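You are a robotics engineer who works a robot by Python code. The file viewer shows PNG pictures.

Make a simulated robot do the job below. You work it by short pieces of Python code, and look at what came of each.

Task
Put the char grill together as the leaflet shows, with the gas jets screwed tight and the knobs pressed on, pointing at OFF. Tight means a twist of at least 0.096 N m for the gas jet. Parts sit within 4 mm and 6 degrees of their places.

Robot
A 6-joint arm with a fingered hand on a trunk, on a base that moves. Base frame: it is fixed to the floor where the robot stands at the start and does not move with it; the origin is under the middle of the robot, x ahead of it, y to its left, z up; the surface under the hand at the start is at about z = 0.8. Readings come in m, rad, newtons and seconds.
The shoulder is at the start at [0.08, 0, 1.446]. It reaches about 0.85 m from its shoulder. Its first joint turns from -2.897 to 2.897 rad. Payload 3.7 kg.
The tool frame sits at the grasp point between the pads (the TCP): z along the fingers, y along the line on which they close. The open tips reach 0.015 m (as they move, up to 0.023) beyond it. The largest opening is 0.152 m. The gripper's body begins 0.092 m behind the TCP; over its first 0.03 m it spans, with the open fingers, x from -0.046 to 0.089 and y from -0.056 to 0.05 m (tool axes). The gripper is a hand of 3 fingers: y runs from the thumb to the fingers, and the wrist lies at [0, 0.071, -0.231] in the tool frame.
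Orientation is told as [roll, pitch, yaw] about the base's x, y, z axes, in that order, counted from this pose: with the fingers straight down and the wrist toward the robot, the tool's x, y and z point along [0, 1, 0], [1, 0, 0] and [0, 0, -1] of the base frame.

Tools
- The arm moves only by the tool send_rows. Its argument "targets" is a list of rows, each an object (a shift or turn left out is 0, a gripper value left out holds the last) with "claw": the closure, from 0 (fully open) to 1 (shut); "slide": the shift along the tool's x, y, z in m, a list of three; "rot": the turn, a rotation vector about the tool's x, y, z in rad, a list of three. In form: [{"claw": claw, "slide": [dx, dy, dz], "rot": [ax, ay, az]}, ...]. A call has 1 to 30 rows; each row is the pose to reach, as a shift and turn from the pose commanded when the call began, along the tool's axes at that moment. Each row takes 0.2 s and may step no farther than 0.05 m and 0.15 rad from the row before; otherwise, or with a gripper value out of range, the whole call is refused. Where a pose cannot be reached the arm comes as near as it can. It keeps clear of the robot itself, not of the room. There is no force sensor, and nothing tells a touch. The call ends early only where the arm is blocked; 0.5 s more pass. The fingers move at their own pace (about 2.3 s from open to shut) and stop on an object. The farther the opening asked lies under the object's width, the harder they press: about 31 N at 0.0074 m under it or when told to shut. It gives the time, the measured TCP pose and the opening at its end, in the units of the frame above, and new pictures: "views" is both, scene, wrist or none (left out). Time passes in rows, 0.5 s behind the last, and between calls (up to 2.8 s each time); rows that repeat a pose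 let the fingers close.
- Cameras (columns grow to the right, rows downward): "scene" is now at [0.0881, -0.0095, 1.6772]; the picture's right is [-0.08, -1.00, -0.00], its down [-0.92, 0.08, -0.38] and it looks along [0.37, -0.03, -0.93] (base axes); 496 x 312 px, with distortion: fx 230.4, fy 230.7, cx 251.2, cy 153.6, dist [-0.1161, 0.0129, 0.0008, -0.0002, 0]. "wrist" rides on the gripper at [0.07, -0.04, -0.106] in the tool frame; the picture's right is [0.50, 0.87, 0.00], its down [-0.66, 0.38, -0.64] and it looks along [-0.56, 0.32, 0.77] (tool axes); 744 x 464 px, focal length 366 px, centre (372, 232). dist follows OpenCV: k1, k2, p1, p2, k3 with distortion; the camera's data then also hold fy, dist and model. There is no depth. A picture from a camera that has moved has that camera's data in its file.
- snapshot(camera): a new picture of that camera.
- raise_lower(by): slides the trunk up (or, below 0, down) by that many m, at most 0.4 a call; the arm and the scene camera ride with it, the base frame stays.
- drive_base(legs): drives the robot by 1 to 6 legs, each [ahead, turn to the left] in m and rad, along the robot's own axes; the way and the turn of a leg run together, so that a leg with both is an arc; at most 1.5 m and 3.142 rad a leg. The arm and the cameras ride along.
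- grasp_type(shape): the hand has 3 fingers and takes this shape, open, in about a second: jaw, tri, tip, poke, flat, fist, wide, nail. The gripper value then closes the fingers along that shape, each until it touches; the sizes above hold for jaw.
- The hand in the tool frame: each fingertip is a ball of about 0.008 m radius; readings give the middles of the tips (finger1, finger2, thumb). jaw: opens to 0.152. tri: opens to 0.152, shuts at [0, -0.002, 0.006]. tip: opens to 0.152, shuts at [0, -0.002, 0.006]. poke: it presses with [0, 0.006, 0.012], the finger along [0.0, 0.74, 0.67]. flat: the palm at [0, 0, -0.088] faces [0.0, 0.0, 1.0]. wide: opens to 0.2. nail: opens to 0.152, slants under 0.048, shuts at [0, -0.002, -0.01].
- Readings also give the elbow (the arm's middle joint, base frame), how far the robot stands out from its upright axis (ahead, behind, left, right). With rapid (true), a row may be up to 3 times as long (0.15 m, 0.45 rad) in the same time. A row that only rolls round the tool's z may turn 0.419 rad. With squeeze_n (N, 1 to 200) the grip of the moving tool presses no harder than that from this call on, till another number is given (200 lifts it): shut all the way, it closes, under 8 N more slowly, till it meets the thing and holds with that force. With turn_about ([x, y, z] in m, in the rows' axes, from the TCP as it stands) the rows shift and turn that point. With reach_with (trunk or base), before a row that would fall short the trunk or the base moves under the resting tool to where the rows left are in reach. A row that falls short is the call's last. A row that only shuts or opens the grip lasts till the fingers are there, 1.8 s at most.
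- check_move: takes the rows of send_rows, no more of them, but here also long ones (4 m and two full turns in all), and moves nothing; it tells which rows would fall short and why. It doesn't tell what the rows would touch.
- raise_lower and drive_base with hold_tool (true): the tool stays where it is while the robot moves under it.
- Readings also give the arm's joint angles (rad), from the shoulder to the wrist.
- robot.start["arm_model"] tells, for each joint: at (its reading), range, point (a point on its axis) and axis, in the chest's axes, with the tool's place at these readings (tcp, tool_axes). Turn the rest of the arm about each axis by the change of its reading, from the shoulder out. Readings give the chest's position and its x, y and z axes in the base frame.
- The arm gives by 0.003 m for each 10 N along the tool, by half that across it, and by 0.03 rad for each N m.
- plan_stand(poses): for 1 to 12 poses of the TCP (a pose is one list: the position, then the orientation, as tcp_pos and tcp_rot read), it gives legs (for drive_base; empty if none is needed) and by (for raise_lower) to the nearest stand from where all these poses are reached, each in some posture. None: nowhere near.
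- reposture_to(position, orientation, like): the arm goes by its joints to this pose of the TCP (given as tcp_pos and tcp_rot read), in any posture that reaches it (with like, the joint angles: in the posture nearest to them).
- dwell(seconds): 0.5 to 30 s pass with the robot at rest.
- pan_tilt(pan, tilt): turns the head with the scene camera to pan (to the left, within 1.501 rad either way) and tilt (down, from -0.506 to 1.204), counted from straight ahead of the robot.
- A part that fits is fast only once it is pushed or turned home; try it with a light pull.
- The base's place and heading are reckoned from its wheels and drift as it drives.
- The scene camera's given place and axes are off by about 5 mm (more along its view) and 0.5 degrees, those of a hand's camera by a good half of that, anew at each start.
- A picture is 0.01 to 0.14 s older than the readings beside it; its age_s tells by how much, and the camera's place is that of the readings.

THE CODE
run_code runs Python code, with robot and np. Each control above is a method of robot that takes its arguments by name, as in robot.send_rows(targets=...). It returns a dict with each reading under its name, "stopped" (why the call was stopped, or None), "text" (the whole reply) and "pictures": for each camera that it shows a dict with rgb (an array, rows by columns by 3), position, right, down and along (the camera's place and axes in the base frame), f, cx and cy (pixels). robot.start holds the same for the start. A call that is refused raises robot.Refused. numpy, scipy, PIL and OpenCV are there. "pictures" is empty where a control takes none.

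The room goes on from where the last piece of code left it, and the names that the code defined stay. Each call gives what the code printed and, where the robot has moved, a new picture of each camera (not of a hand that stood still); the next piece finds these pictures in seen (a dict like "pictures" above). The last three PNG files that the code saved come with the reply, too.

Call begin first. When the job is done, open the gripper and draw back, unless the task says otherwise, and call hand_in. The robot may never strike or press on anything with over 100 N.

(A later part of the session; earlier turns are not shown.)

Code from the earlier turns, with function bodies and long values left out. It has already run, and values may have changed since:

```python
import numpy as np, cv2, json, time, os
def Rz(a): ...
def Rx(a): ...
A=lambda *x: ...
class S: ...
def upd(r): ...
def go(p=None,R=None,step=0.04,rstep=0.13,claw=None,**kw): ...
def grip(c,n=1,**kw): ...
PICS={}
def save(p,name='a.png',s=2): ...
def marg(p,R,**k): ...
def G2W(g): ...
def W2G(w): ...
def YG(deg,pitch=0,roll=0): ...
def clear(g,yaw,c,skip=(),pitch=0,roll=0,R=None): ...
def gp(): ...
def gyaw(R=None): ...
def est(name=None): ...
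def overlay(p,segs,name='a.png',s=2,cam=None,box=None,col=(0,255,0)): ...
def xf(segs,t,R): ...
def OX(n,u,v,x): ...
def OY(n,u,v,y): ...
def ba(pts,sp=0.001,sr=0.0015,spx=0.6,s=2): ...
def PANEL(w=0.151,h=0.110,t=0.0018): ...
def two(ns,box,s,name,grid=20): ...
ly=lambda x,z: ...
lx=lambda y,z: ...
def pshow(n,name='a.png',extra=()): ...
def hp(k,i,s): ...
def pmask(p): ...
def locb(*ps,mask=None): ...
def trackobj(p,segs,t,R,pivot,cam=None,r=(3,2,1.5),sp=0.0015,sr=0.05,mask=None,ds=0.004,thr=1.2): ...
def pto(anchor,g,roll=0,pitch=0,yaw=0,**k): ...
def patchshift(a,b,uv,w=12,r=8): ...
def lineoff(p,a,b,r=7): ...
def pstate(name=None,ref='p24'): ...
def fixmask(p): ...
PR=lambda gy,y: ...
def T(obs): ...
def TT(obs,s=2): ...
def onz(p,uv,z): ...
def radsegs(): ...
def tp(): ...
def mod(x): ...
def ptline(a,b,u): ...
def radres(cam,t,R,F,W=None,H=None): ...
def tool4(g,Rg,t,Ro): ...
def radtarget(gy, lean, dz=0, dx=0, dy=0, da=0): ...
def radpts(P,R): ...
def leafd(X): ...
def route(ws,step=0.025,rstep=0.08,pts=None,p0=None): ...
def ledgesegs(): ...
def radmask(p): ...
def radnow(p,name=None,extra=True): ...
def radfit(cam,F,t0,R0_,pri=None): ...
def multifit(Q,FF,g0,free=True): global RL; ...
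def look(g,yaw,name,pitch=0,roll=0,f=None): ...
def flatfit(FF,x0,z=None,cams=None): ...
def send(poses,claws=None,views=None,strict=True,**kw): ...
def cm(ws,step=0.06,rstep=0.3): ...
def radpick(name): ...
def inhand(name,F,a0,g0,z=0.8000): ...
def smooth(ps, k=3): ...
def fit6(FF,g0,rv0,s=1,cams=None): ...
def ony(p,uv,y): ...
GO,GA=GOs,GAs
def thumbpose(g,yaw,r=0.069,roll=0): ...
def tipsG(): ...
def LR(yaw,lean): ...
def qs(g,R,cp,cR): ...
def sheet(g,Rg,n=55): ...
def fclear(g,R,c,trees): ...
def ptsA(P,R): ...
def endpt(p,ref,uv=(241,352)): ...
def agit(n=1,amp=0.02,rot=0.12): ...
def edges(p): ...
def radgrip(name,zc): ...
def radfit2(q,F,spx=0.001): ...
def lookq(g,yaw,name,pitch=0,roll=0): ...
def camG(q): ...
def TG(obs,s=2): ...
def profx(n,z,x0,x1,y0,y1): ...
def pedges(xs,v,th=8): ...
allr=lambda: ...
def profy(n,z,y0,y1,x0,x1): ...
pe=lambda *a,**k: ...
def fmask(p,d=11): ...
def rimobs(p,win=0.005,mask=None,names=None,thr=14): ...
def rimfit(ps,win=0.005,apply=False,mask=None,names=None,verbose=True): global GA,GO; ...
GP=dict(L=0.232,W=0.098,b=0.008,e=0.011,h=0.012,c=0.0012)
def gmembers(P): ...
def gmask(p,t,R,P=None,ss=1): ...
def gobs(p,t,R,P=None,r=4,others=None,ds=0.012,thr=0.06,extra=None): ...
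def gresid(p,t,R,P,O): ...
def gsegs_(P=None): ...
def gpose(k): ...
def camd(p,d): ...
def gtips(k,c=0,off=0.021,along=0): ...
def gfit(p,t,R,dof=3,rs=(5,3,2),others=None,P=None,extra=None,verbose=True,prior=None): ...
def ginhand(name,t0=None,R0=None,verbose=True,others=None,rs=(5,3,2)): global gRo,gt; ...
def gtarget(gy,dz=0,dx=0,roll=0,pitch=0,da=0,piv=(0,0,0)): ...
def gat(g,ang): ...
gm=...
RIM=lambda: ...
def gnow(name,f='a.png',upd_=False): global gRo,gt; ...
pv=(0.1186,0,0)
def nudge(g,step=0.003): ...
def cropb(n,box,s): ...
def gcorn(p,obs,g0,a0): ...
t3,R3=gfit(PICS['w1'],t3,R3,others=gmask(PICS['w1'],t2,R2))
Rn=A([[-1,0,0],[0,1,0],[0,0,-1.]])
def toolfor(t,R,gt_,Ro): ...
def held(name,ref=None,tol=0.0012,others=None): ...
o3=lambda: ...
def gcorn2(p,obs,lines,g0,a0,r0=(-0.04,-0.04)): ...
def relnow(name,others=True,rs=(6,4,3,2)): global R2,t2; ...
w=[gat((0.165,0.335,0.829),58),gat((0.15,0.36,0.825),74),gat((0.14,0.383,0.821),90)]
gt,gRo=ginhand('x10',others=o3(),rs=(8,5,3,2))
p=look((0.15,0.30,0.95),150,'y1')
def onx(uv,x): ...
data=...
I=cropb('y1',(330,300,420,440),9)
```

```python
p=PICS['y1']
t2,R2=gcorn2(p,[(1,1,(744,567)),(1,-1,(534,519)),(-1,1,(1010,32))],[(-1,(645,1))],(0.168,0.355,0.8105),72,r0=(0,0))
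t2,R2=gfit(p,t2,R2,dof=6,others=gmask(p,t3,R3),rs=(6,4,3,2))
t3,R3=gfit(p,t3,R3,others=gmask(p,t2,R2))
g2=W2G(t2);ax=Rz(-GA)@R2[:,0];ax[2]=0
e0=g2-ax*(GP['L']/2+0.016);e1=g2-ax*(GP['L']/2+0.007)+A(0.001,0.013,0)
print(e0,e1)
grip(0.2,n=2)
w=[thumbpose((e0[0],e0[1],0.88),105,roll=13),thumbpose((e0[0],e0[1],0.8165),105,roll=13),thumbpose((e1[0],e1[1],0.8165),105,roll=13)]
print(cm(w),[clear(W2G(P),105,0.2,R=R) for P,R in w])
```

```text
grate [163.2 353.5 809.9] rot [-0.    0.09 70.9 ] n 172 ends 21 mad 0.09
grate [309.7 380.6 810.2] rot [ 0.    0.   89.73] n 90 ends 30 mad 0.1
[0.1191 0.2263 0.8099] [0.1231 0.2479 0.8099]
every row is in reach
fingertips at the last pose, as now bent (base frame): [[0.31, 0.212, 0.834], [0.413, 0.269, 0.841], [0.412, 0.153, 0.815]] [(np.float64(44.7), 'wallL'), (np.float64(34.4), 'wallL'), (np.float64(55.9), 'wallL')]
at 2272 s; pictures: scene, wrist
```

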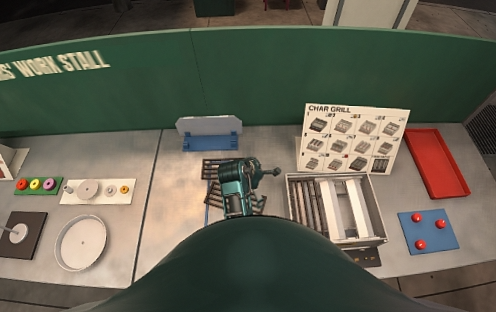

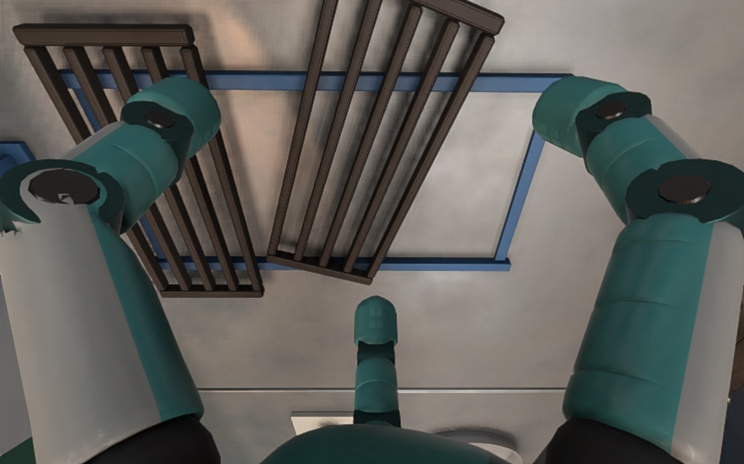

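```python
send(route(w[:1],step=0.03,rstep=0.12));send(route(w[1:2],step=0.01));print(tipsG())
send(route(w[2:],step=0.004));print(tipsG())
send(route([thumbpose((e1[0]-0.002,e1[1]-0.006,0.818),105,roll=13),thumbpose((e1[0],e1[1]-0.006,0.86),105,roll=13)],step=0.01))
grip(0.0,n=1)
p=look((0.15,0.33,0.93),158,'y2')
t2,R2=gfit(p,t2+Rz(GA)@A(0.002,0.013,0),R2,dof=3,others=gmask(p,t3,R3),rs=(10,6,4,3,2))
overlay(p,xf(gsegs_(),t2,R2),'a.png',2)
```

```text
ok True n 7 marg 0.38 env (0.043, 'left') leaf None
ok True n 7 marg 0.41 env (-0.02, 'left') leaf None
[[35.3, 307.3, 834.1], [151.5, 339.6, 841.0], [120.5, 226.3, 814.7]]
ok True n 6 marg 0.56 env (-0.02, 'left') leaf None
[[41.1, 327.9, 833.9], [157.3, 359.9, 840.7], [126.5, 245.7, 814.5]]
ok True n 6 marg 0.42 env (-0.019, 'left') leaf None
ok True n 8 marg 0.44 env (0.028, 'left') leaf None
grate [167.  364.3 809.9] rot [-0.    0.09 70.5 ] n 159 ends 18 mad 0.09
at 2282 s; pictures: scene, wrist, a.png
```

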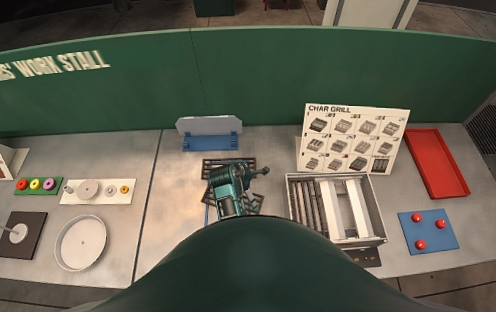

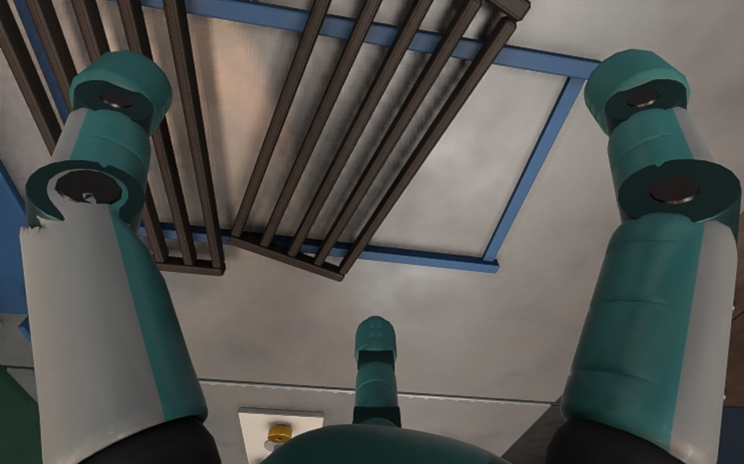

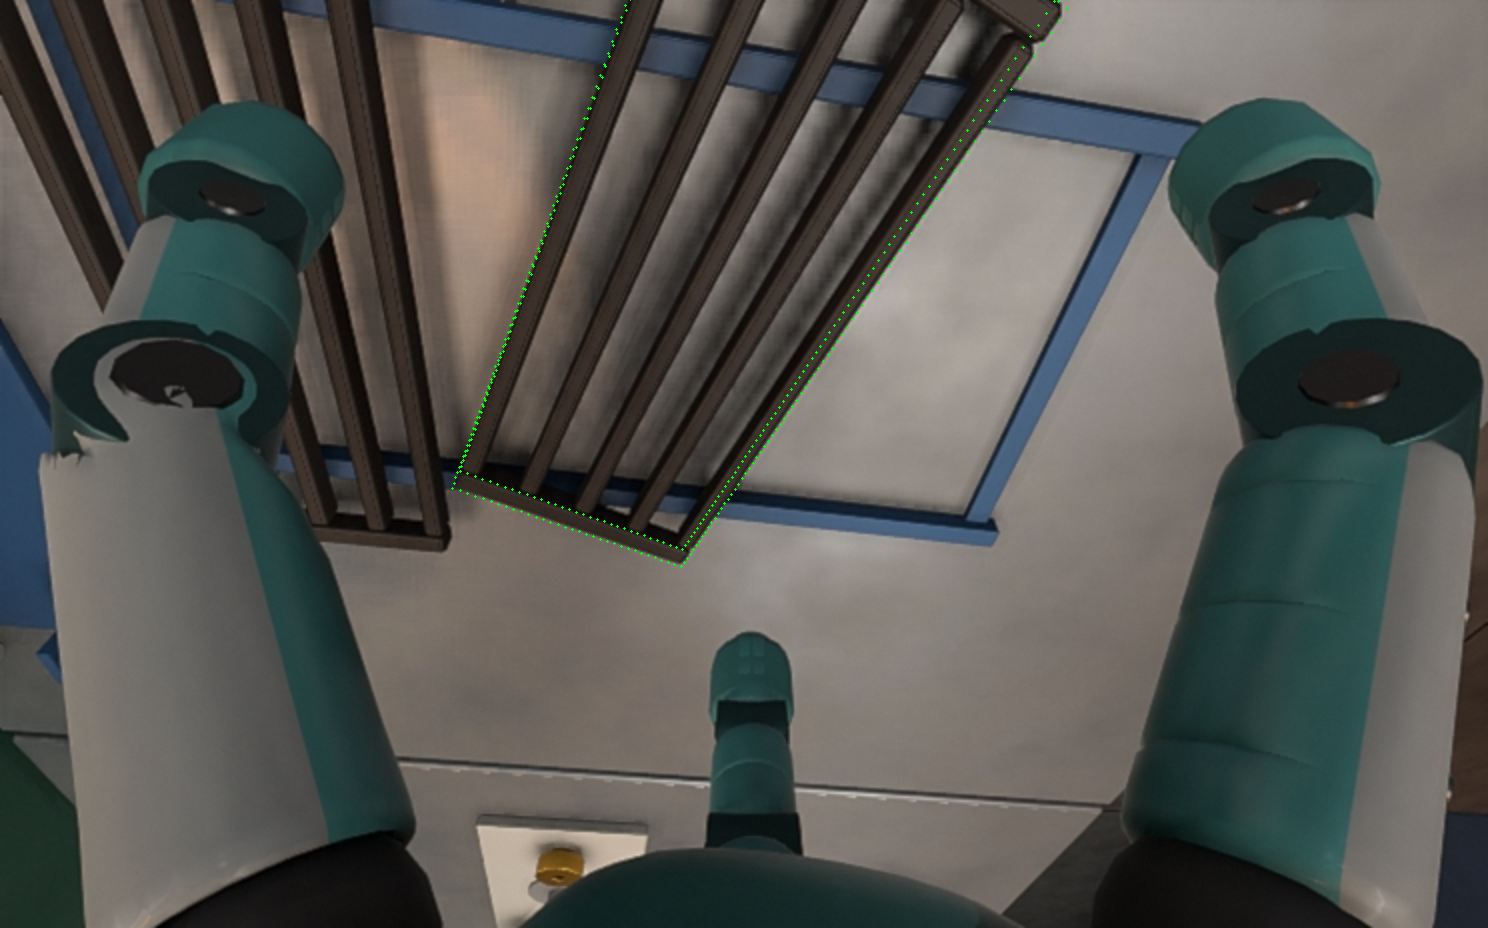

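```python
Rw=Rx(np.radians(2))@Rn
want=A(0.0,-0.016,0.008)
def gapproach(pre,others=True):
    Pg,Rg_=toolfor(t2,R2,want,Rw)
    print([(W2G(Pg+Rg_@A(x,y,0.006))*1000).round(1).tolist() for x,y in((0.073,0.042),(-0.073,0.042),(0,-0.084))],gyaw(Rg_))
    up=-Rg_[:,2]
    w=[(Pg+up*0.06+Rg_[:,1]*0.002,Rg_),(Pg+up*0.028+Rg_[:,1]*0.002,Rg_)];print(cm(w+[(Pg,Rg_)]))
    send(route(w,step=0.02))
    p,rel=relnow(pre+'1',others);d=rel-want
    go(S.pc+p['tR']@A(d[0],d[1]+0.003,0.012),step=0.005)
    p,rel=relnow(pre+'2',others);d=rel-want
    go(S.pc+p['tR']@A(d[0],d[1]+0.003,d[2]),step=0.004)
    p,rel=relnow(pre+'3',others);d=rel-want
    go(S.pc+p['tR']@A(0,d[1],d[2]),step=0.003)
    p,rel=relnow(pre+'4',others);print(tp(),gp(),W2G(S.pc))
    overlay(p,xf(gsegs_(),t2,R2),'a.png',2)
gapproach('ya')
```

```text
[[88.0, 314.9, 814.0], [136.8, 452.5, 813.8], [231.1, 341.6, 809.5]] 160.4978754712215
every row is in reach
fingertips at the last pose, as now bent (base frame): [[0.361, 0.209, 0.813], [0.374, 0.354, 0.812], [0.493, 0.27, 0.808]]
ok True n 6 marg 0.47 env (0.001, 'left') leaf None
grate [166.2 365.6 810.6] rot [ 0.05  0.14 70.57] n 129 ends 16 mad 0.1
rel [ -1.5 -14.5  33.8] [ 2.2 -0.3 -0. ] [[89.8, 315.1, 841.4], [138.1, 451.3, 840.0], [232.5, 341.9, 835.9]]
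grate [166.4 365.  810.4] rot [ 0.07  0.09 70.51] n 124 ends 15 mad 0.09
rel [  0.4 -19.   21.4] [ 2.2 -0.3 -0. ] [[85.9, 317.5, 829.1], [134.2, 453.6, 827.7], [228.6, 344.2, 823.6]]
grate [166.1 364.5 810. ] rot [ 0.08  0.05 70.46] n 117 ends 13 mad 0.1
rel [  1.2 -20.1   9.9] [ 2.2 -0.2  0. ] [[84.4, 318.2, 817.0], [133.6, 456.1, 816.2], [227.1, 344.9, 811.6]]
grate [166.3 364.7 810.4] rot [ 0.01  0.1  70.52] n 118 ends 14 mad 0.09
rel [  0.4 -16.2   8.1] [2.4 0.4 0.1] [[87.7, 315.4, 815.1], [134.4, 455.0, 816.7], [230.4, 342.5, 810.1]]
([[72.4, 41.7, 5.8], [-74.8, 44.0, 5.1], [-0.4, -84.0, 5.8]], 151.8) [151.3 369.8 819.5] [0.15   0.3713 0.8193]
at 2287 s; pictures: scene, wrist, a.png
```

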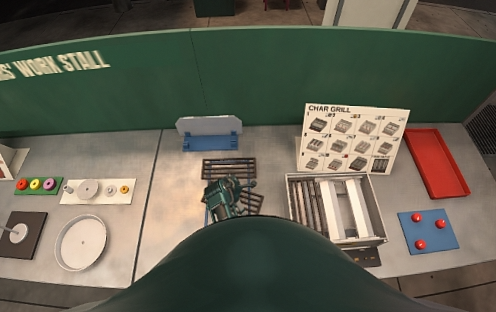

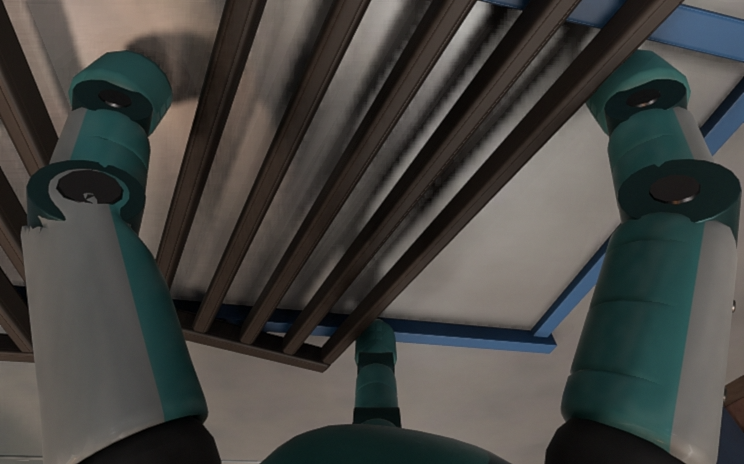

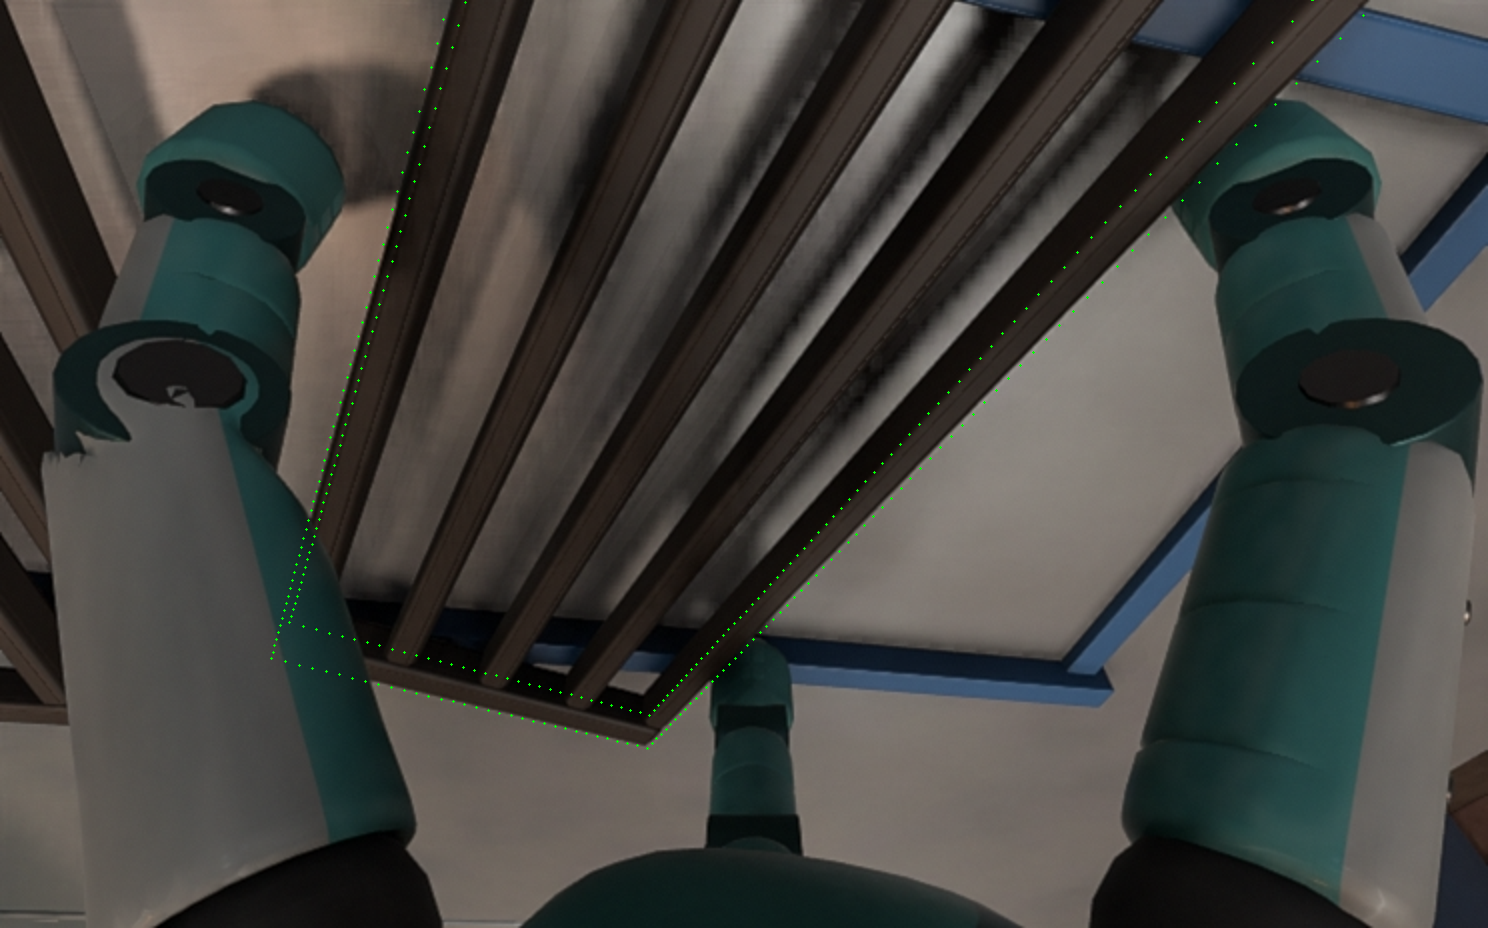

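```python
grip(1.0,n=1,squeeze_n=12);upd(robot.dwell(seconds=0.5));print(tp())
grip(1.0,n=1,squeeze_n=25);upd(robot.dwell(seconds=2));print(tp())
t2=t2+S.R@A(0,-0.003,0)
p,rel=relnow('yb',rs=(9,6,4,2));gt,gRo=rel,p['tR'].T@R2
overlay(p,xf(gsegs_(),t2,R2),'a.png',2)
def held(name,ref=None,tol=0.0012,others=False):
    p=est(name);oth=gmask(p,t3,R3) if others else None
    t_,R_=ginhand(name,others=oth,verbose=False,rs=(8,5,3,2))
    O=gobs(p,p['tp']+p['tR']@t_,p['tR']@R_,r=2,others=oth);o=tp()
    e=[t_[2]+(R_@A(x,y,0))[2] for x,y in((0,-0.05),(-0.06,0.05),(0.06,0.05))]
    ok=len(O)>40 and o[1]>80 and (ref is None or abs(t_[2]-ref[2])<tol)
    print(name,'held' if ok else 'NOT OK','n',len(O),(t_*1000).round(1),'edge z',(A(e)*1000).round(1),o)
    return ok
held('yb0',gt,others=True)
go(S.pc+A(0,0,0.009),step=0.003)
if held('yb1',gt,tol=0.002,others=True):
    p0=S.pc.copy()
    send([(p0+A(0,0,z),S.Rc) for z in(0.012,0.0,0.012,0.0)])
    if held('yb2',gt,tol=0.002,others=True):
        send([(p0+A(0,0,z),S.Rc) for z in(0.02,0.0,0.02,0.0,0.02,0.0)])
        held('yb3',gt,tol=0.002,others=True)
```

```text
([[59.5, 35.6, 8.1], [-58.1, 34.4, 7.3], [-0.3, -76.8, 5.5]], 129.2)
([[56.5, 32.3, 8.1], [-55.9, 32.0, 6.2], [0.3, -77.9, 5.5]], 122.0)
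grate [171.6 362.5 810.6] rot [ 0.01 -0.02 70.07] n 102 ends 10 mad 0.09
rel [  0.8 -22.6   6.3] [ 2.2 -0.3  0.3] [[101.3, 327.8, 811.2], [139.4, 433.5, 812.5], [224.0, 343.7, 809.3]]
yb0 held n 104 [  1.  -22.6   6.3] edge z [4.4 8.5 7.8] ([[56.5, 32.3, 8.1], [-55.9, 32.0, 6.2], [0.3, -77.9, 5.5]], 122.0)
yb1 held n 109 [  0.7 -22.6   6.6] edge z [4.8 8.6 8.3] ([[55.5, 33.0, 6.7], [-55.9, 32.0, 6.2], [0.3, -77.9, 5.5]], 121.6)
yb2 held n 109 [  0.5 -22.6   6.6] edge z [4.7 8.7 8.4] ([[56.1, 31.6, 8.0], [-55.9, 32.0, 6.2], [0.0, -78.3, 4.6]], 121.3)
yb3 held n 109 [  0.4 -22.7   6.8] edge z [4.7 9.5 8.3] ([[56.1, 31.6, 8.0], [-55.9, 32.0, 6.2], [-0.6, -78.4, 6.5]], 121.1)
at 2296 s; pictures: scene, wrist, a.png
```

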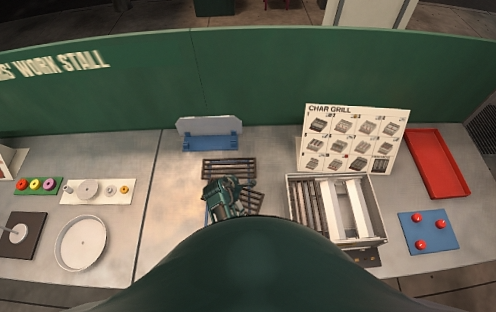

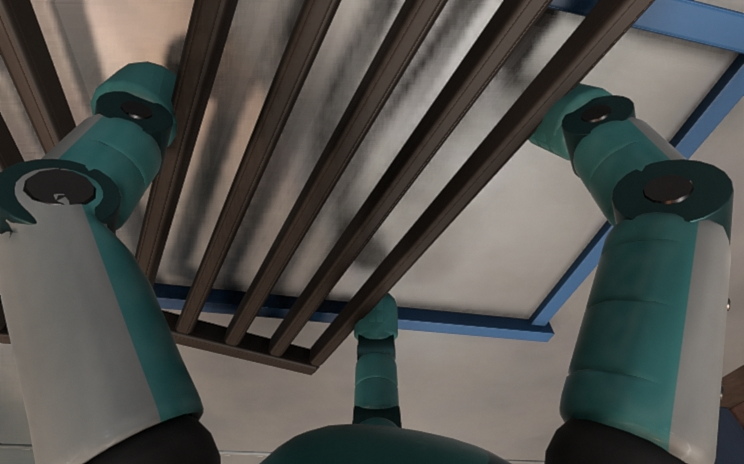

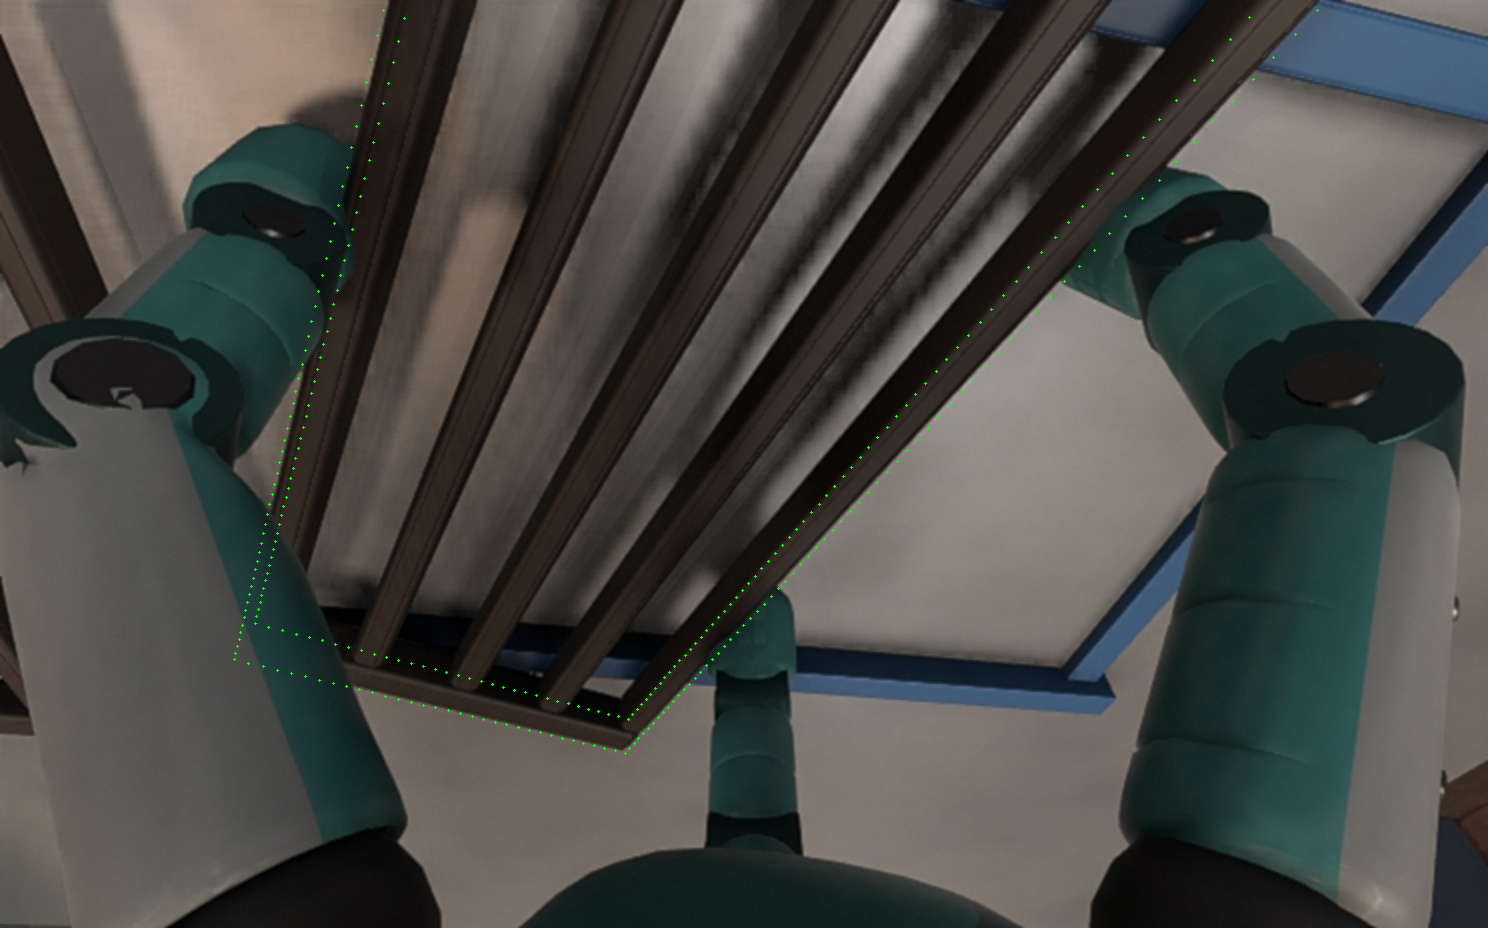

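```python
gt,gRo=ginhand('yb3',others=gmask(PICS['yb3'],t3,R3))
gy=-0.073
wa=[gat((0.168,0.36,0.838),68),gat((0.16,0.345,0.845),40)]
wb=[gat((0.15,0.33,0.90),40),gat((0.14,0.30,0.954),40)]
wc=[gat((0.10,0.17,0.954),20),gtarget(0.05,dz=0.0365),gtarget(gy,dz=0.0365)]
print(cm(wa+wb+wc+[gtarget(gy)]));print([round(float(marg(P,R)),2) for P,R in wa+wb+wc])
send(route(wa,step=0.01,rstep=0.07))
ok=held('yc1',gt,tol=0.001,others=True)
if ok:
    send(route(wb,step=0.016));ok=held('yc2',gt,tol=0.0015,others=True)
if ok:
    send(route(wc,step=0.022,rstep=0.07));ok=held('yc3',gt,tol=0.002);p=gnow('yc4','a.png');rimfit([p],mask=gm)
```

```text
grate [173.8 364.2 819.8] rot [-0.32 -0.78 70.15] n 109 ends 12 mad 0.09
  in hand [  0.3 -22.7   6.8] [ 2.4  -0.55  0.21]
every row is in reach
fingertips at the last pose, as now bent (base frame): [[0.379, -0.13, 0.918], [0.487, -0.102, 0.918], [0.461, -0.223, 0.915]]
[0.67, 0.63, 0.47, 0.34, 0.36, 0.39, 0.59]
ok True n 9 marg 0.63 env (-0.009, 'left') leaf None
yc1 held n 97 [  0.6 -22.8   7. ] edge z [5.  9.4 8.7] ([[56.5, 31.1, 6.6], [-55.0, 30.8, 7.0], [-0.6, -78.4, 6.5]], 120.5)
ok True n 8 marg 0.34 env (0.021, 'left') leaf None
yc2 held n 96 [  0.6 -22.8   7. ] edge z [4.9 9.5 8.7] ([[56.5, 31.1, 6.6], [-54.1, 31.2, 6.9], [-0.6, -78.4, 6.5]], 120.5)
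ok True n 18 marg 0.34 env (0.008, 'grill') leaf None
yc3 held n 117 [  0.5 -23.    7.3] edge z [ 5.  10.1  9.2] ([[55.4, 31.3, 8.3], [-54.1, 31.2, 6.9], [0.0, -78.9, 5.4]], 120.4)
grate [ 78.8 -74.2 952.2] rot [-0.05  0.25  0.13] n 117 ends 12 mad 0.11
  in hand [  0.5 -23.    7.3] [ 2.66 -0.39  0.27]
  tcp [ 79.3 -51.1 960.4] cmd [ 78.3 -50.6 961.7] rot err [0.23 0.08 0.15] 120.4
{'left': (2, -0.3), 'rear': (8, -0.9)}
grill shift mm [-1.1  0. ] deg -0.16 mad 0.06
at 2305 s; pictures: scene, wrist, a.png
```

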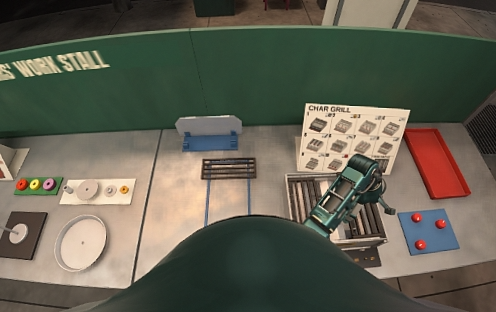

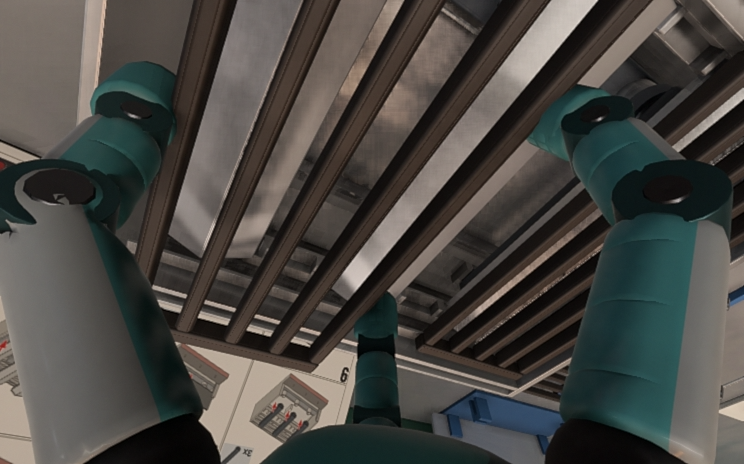

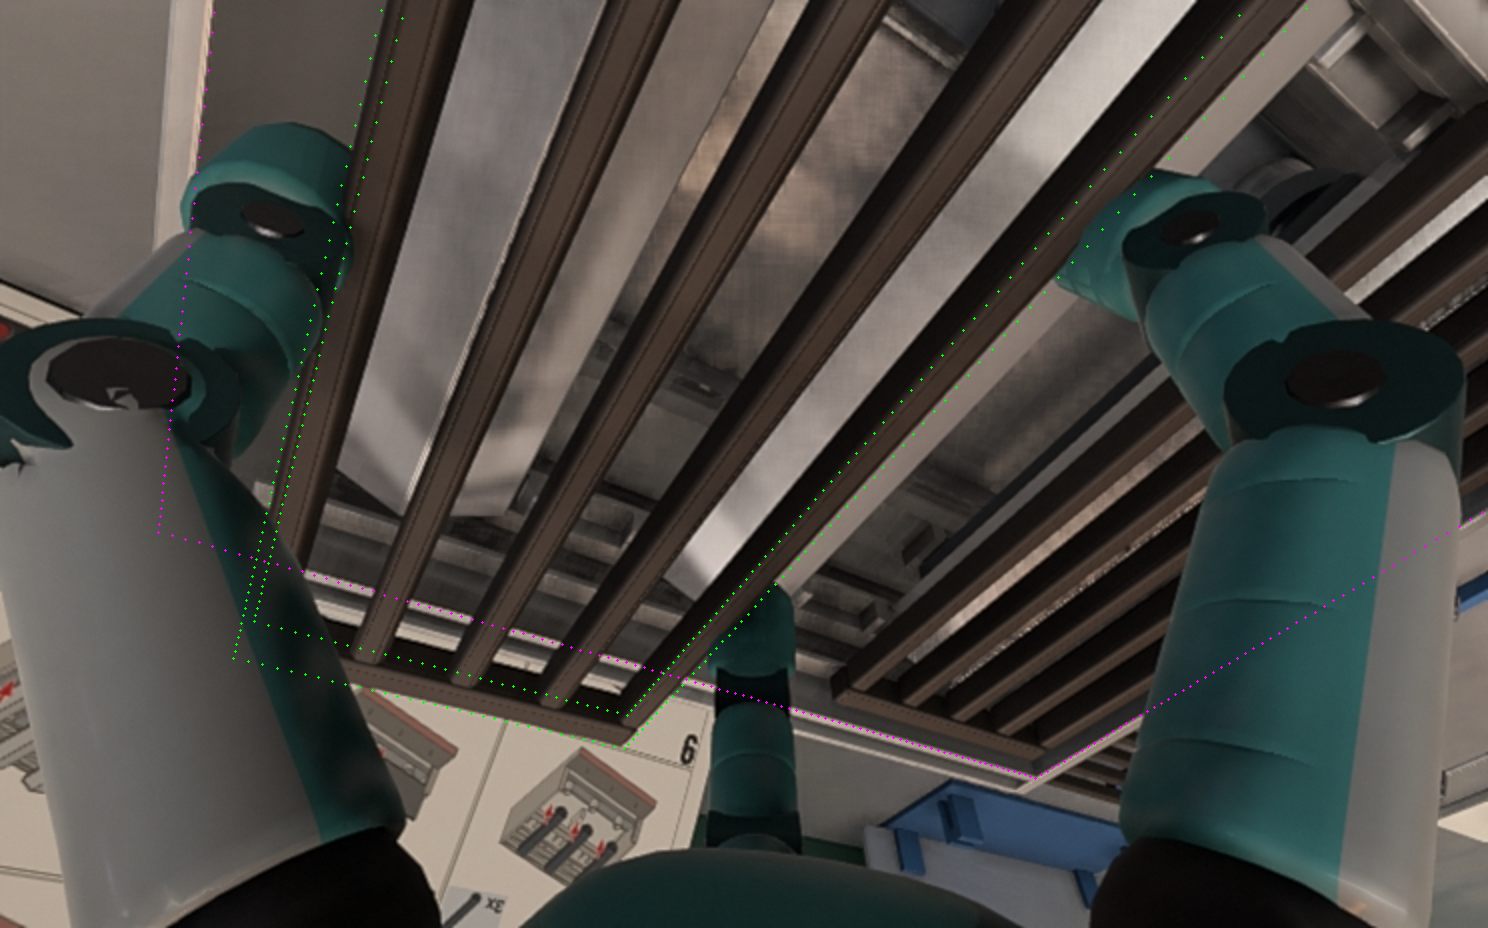

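```python
gt,gRo=ginhand('yc4',verbose=False)
send(route([gtarget(gy,dz=0.026,dx=-0.005,pitch=2.5,piv=pv),gtarget(gy,dz=0.0125,dx=-0.005,pitch=2.5,piv=pv)],step=0.007,rstep=0.02))
p=gnow('yd1',None);rimfit([p],mask=gm)
go(*gtarget(gy,dz=0.0125,dx=0.0,pitch=2.5,piv=pv),step=0.0017)
p=gnow('yd2','a.png');rimfit([p],mask=gm)
```

```text
ok True n 5 marg 0.58 env (-0.011, 'grill') leaf None
grate [ 75.5 -74.1 934.7] rot [-0.27  2.34 -0.32] n 111 ends 12 mad 0.12
  in hand [  0.6 -23.1   7.3] [ 2.77 -0.49  0.31]
  tcp [ 76.4 -51.1 942.6] cmd [ 73.9 -50.3 943.5] rot err [-0.15 -0.02 -0.26] 120.4
{'rear': (6, -0.5)}
grill shift mm [-0.6  0. ] deg -0.13 mad 0.05
grate [ 80.4 -73.8 934.1] rot [-0.28  2.54 -0.16] n 108 ends 8 mad 0.09
  in hand [ -0.5 -23.1   7.3] [ 2.8  -0.44  0.29]
  tcp [ 80.7 -50.9 942.6] cmd [ 78.9 -50.3 943.5] rot err [-0.15  0.1  -0.14] 120.4
{'rear': (6, -1.9)}
grill shift mm [-2.  0.] deg -0.07 mad 0.03
at 2308 s; pictures: scene, wrist, a.png
```

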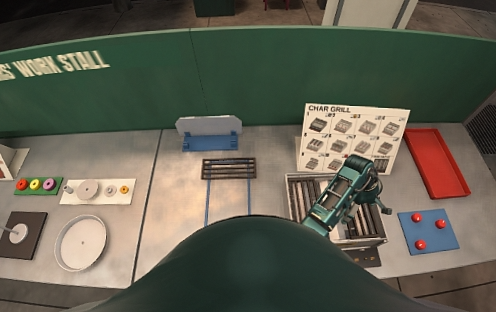

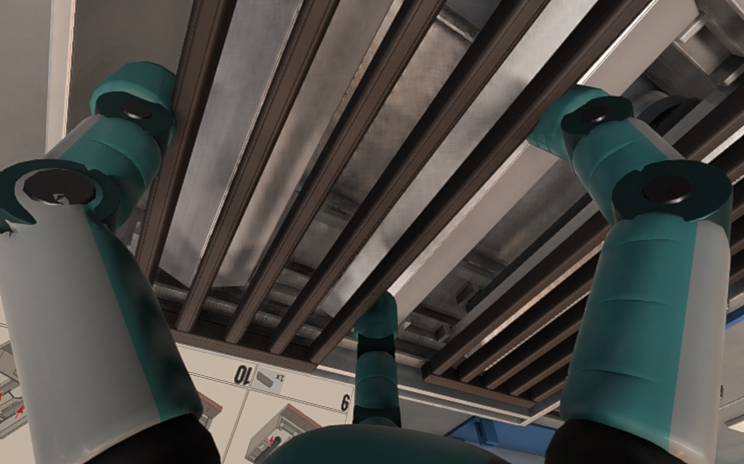

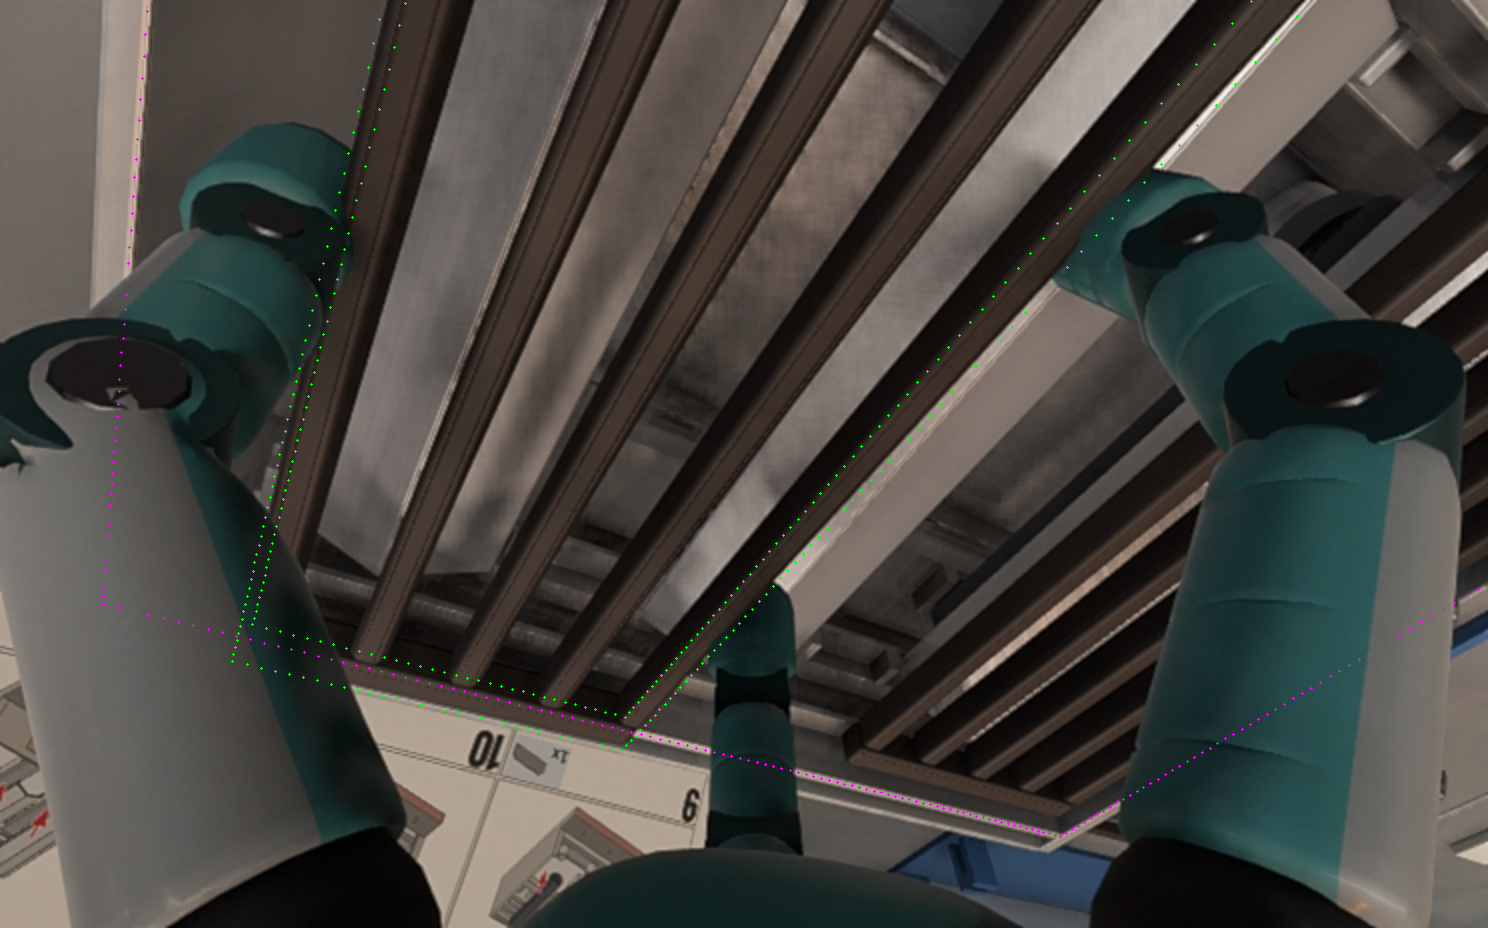

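```python
go(*gtarget(gy,dz=0.0115,dx=-0.0015,pitch=0.3,piv=pv),step=0.002,rstep=0.012)
p=gnow('yd3',None);rimfit([p],mask=gm)
if abs(S.p[2]-S.pc[2])<0.002:
    go(*gtarget(gy,dz=0.004,dx=-0.002,pitch=0,piv=pv),step=0.002,rstep=0.012)
    p=gnow('yd4','a.png');rimfit([p],mask=gm);print(tipsG())
```

```text
grate [ 79.  -74.6 928.8] rot [-0.15  0.47 -0.25] n 108 ends 12 mad 0.11
  in hand [  0.9 -23.1   7.3] [ 2.74 -0.56  0.35]
  tcp [ 80.6 -51.8 937.1] cmd [ 77.  -50.3 938. ] rot err [-0.09  0.35 -0.17] 119.9
{'rear': (5, -0.6)}
grill shift mm [-0.7  0. ] deg -0.06 mad 0.02
grate [ 76.7 -74.  920.3] rot [-0.29  0.03 -0.35] n 101 ends 4 mad 0.12
  in hand [  1.7 -23.1   7.3] [ 2.78 -0.61  0.39]
  tcp [ 78.8 -51.5 929. ] cmd [ 76.5 -50.3 929.9] rot err [-0.2   0.25 -0.25] 119.8
{'rear': (1, -1.9)}
grill shift mm [-1.9  0. ] deg -0.01 mad 0.01
[[23.3, -19.9, 922.7], [132.8, -20.0, 922.9], [78.8, -130.1, 920.2]]
at 2311 s; pictures: scene, wrist, a.png
```

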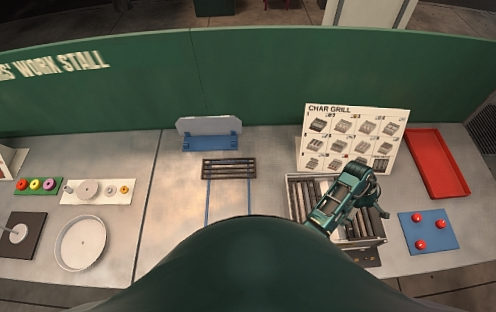

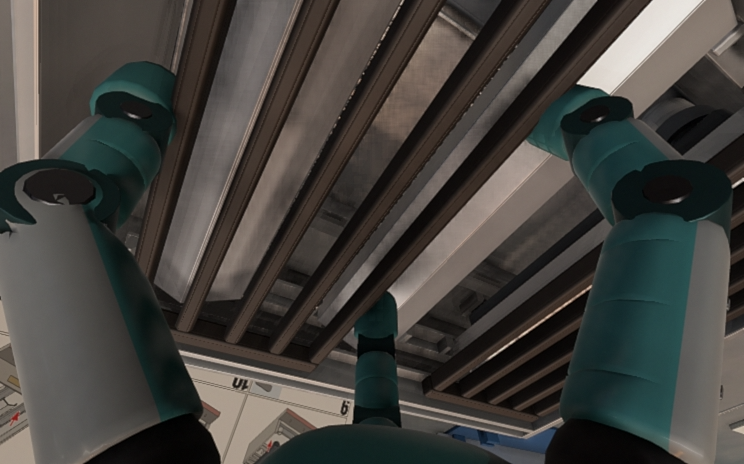

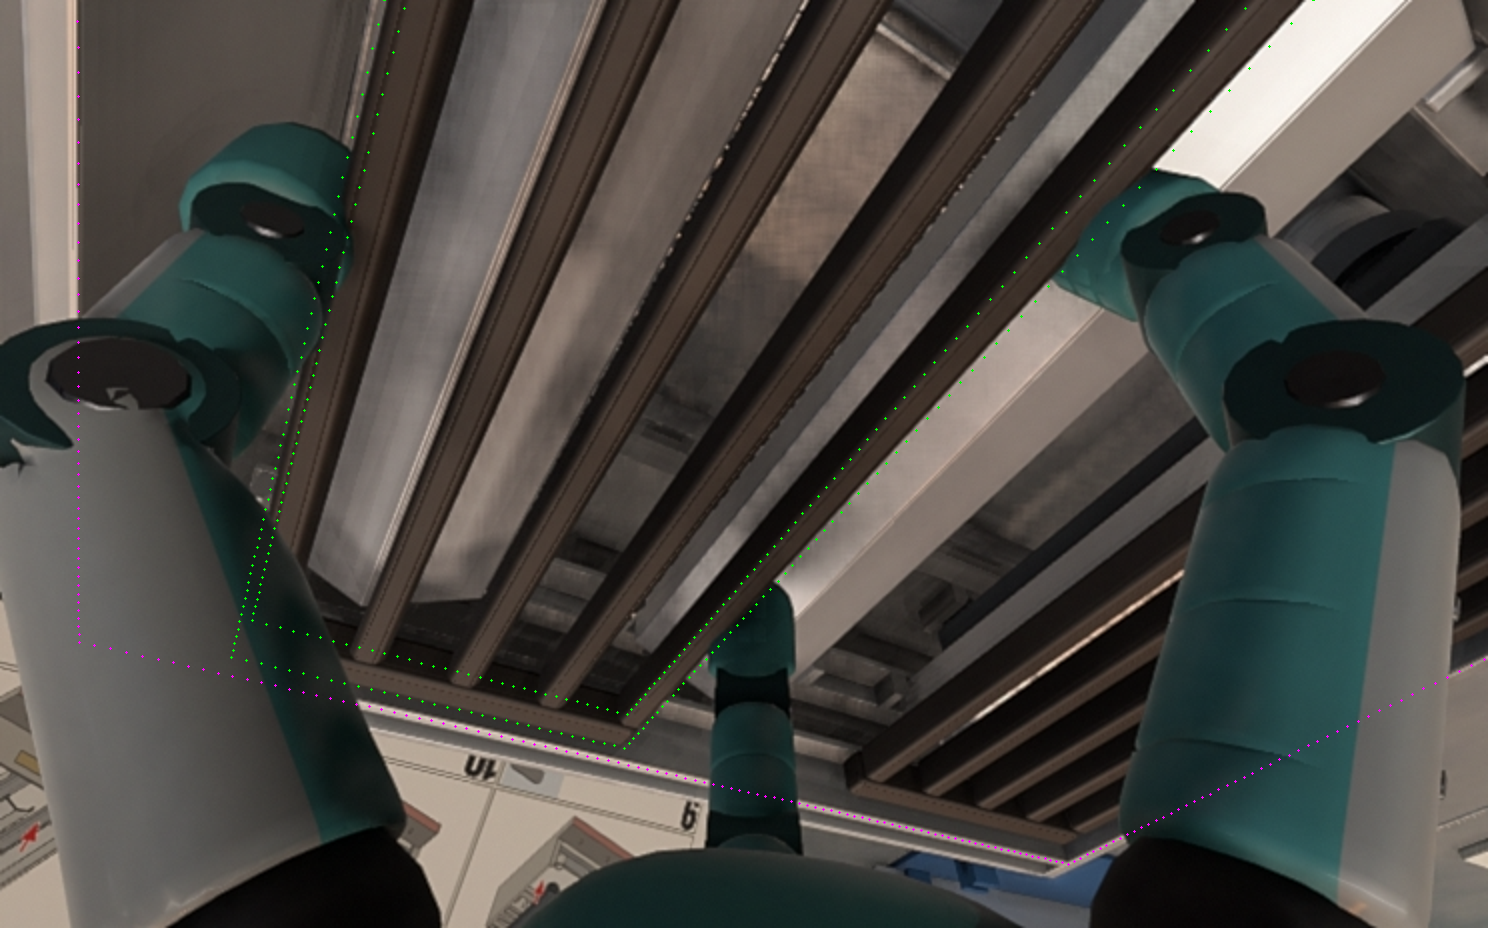

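```python
go(*gtarget(gy-0.002,dz=0.0018,dx=-0.002),step=0.002)
p=gnow('yd5',None)
grip(0.03,n=3,squeeze_n=200);print(tp(),tipsG())
go(S.pc+A(0,0,0.022),step=0.005)
go(S.pc+A(0,0,0.025),step=0.015)
p=est('yd6')
tL,RL_=G2W((0.078,0.1012,0.9183)),Rz(GA)
t2,R2=gfit(p,G2W((0.078,-0.075,0.918)),Rz(GA),dof=6,others=gmask(p,tL,RL_),rs=(8,5,3,2));rimfit([p])
overlay(p,xf(gsegs_(),t2,R2)+RIM()+xf(radsegs(),G2W((0.078,0,0.890)),Rz(GA)),'a.png',2)
```

```text
grate [ 78.4 -75.9 919.3] rot [-0.28  0.18 -0.22] n 101 ends 4 mad 0.09
  in hand [  0.9 -23.1   7.4] [ 2.76 -0.46  0.29]
  tcp [ 79.2 -52.6 927.7] cmd [ 76.5 -52.3 927.7] rot err [-0.2   0.25 -0.25] 119.8
([[71.6, 41.7, 6.1], [-71.0, 41.1, 6.4], [0.3, -82.6, 6.1]], 147.7) [[8.0, -10.4, 923.3], [150.6, -10.9, 921.4], [79.3, -134.6, 917.2]]
grate [ 78.4 -76.3 918.3] rot [ 0.12  0.05 -0.16] n 120 ends 6 mad 0.09
{'left': (2, -0.4), 'rear': (17, 0.1)}
grill shift mm [ 0.1 -0.3] deg -0.02 mad 0.1
at 2316 s; pictures: scene, wrist, a.png
```

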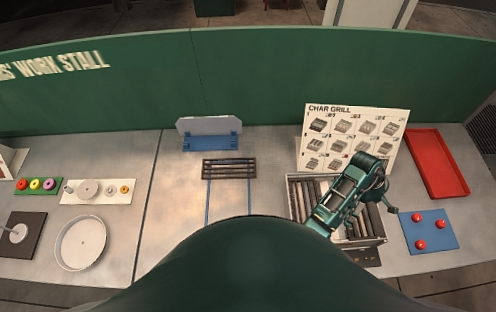

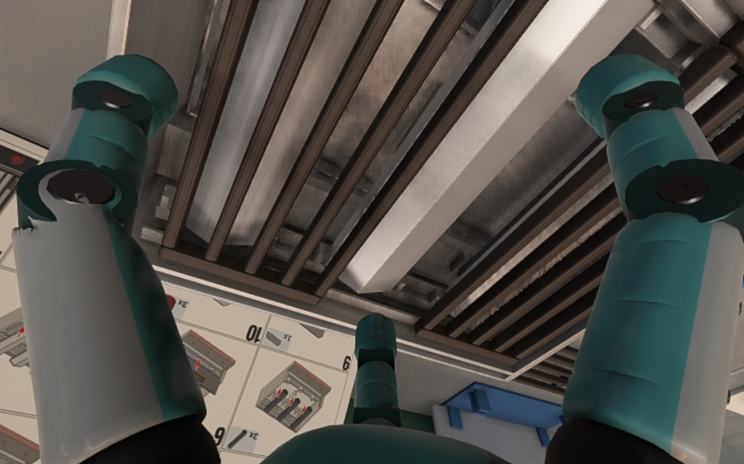

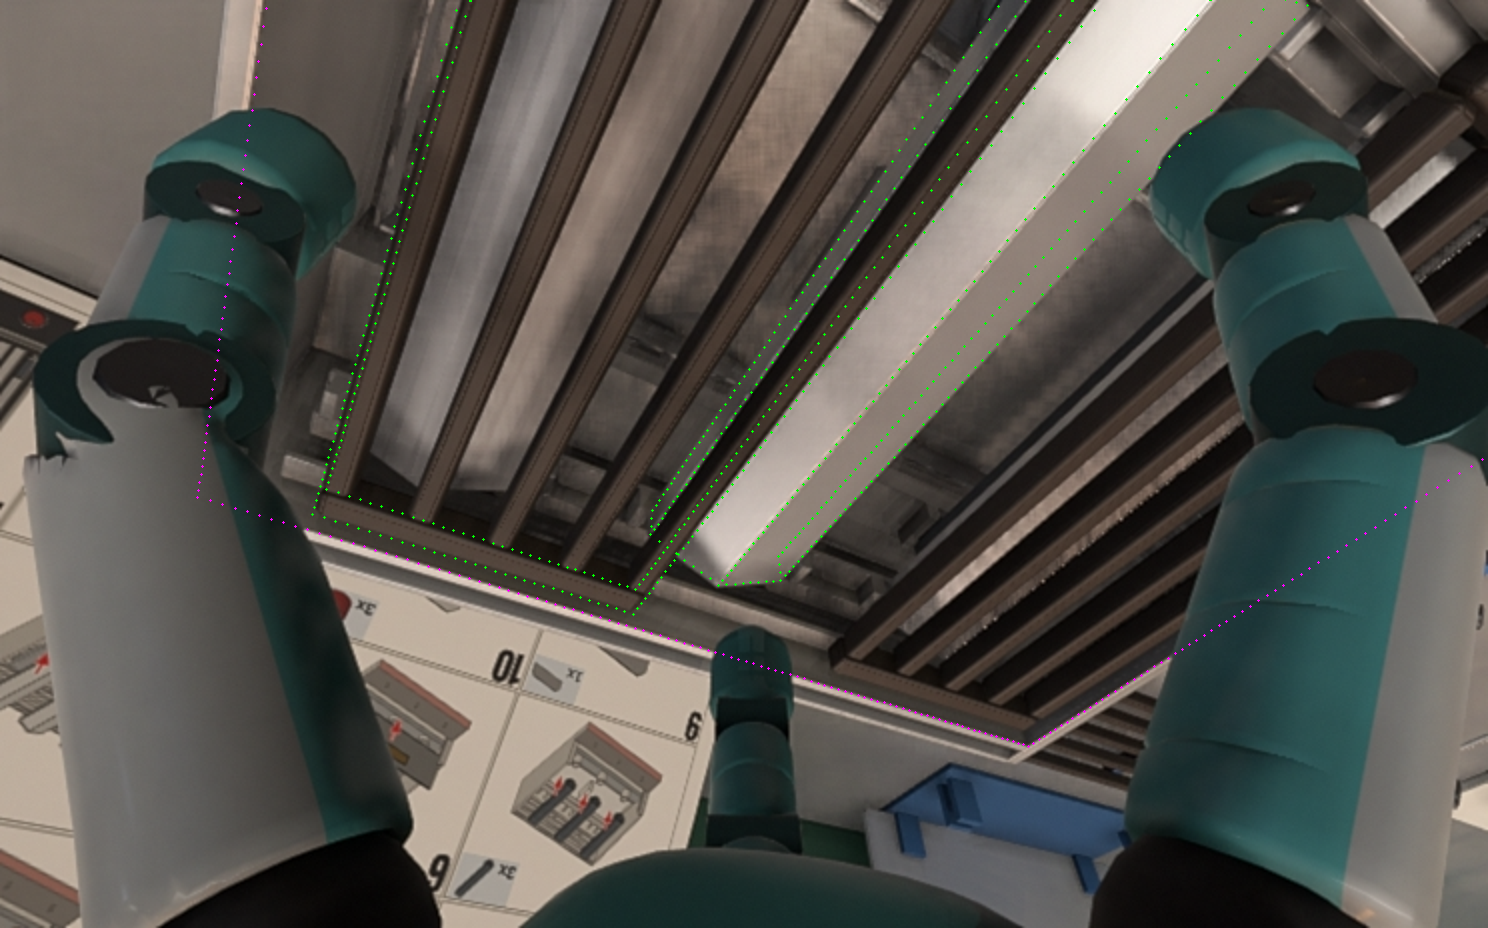

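```python
def pairpose(g,yaw,r=0.053,roll=0):
    R=YG(yaw,0,roll);return G2W(g)-R@A(0,r/2,0.006),R
grip(0.4,n=3)
w=[pairpose((0.077,-0.013,0.95),90,roll=-14),pairpose((0.077,-0.013,0.924),90,roll=-14),pairpose((0.077,-0.038,0.9235),90,roll=-14)]
print(cm(w))
send(route(w[:1],step=0.02,rstep=0.1));print(tipsG())
send(route(w[1:2],step=0.006));print(tipsG())
send(route(w[2:],step=0.004));print(tipsG())
p=est('yd7')
t2,R2=gfit(p,G2W((0.078,-0.096,0.9183)),Rz(GA),dof=6,others=gmask(p,tL,RL_),rs=(10,6,3,2));rimfit([p])
overlay(p,xf(gsegs_(),t2,R2)+RIM(),'a.png',2)
```

```text
every row is in reach
fingertips at the last pose, as now bent (base frame): [[0.393, -0.146, 0.923], [0.483, -0.123, 0.923], [0.457, -0.211, 0.942]]
ok True n 3 marg 0.61 env (0.005, 'grill') leaf None
[[32.9, -11.1, 950.7], [126.7, -11.1, 950.8], [79.2, -89.3, 971.0]]
ok True n 5 marg 0.75 env (-0.021, 'grill') leaf None
[[33.1, -13.0, 921.8], [126.9, -13.0, 921.9], [79.3, -91.2, 942.1]]
ok True n 7 marg 0.81 env (-0.021, 'grill') leaf None
[[32.4, -37.6, 921.6], [126.8, -37.9, 921.9], [79.2, -116.2, 942.0]]
grate [ 77.7 -94.4 918.9] rot [-0.   -0.09  0.01] n 99 ends 5 mad 0.1
{'right': (3, -0.4), 'rear': (7, -0.2)}
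grill shift mm [ 0.  -0.4] deg -0.19 mad 0.07
at 2322 s; pictures: scene, wrist, a.png
```

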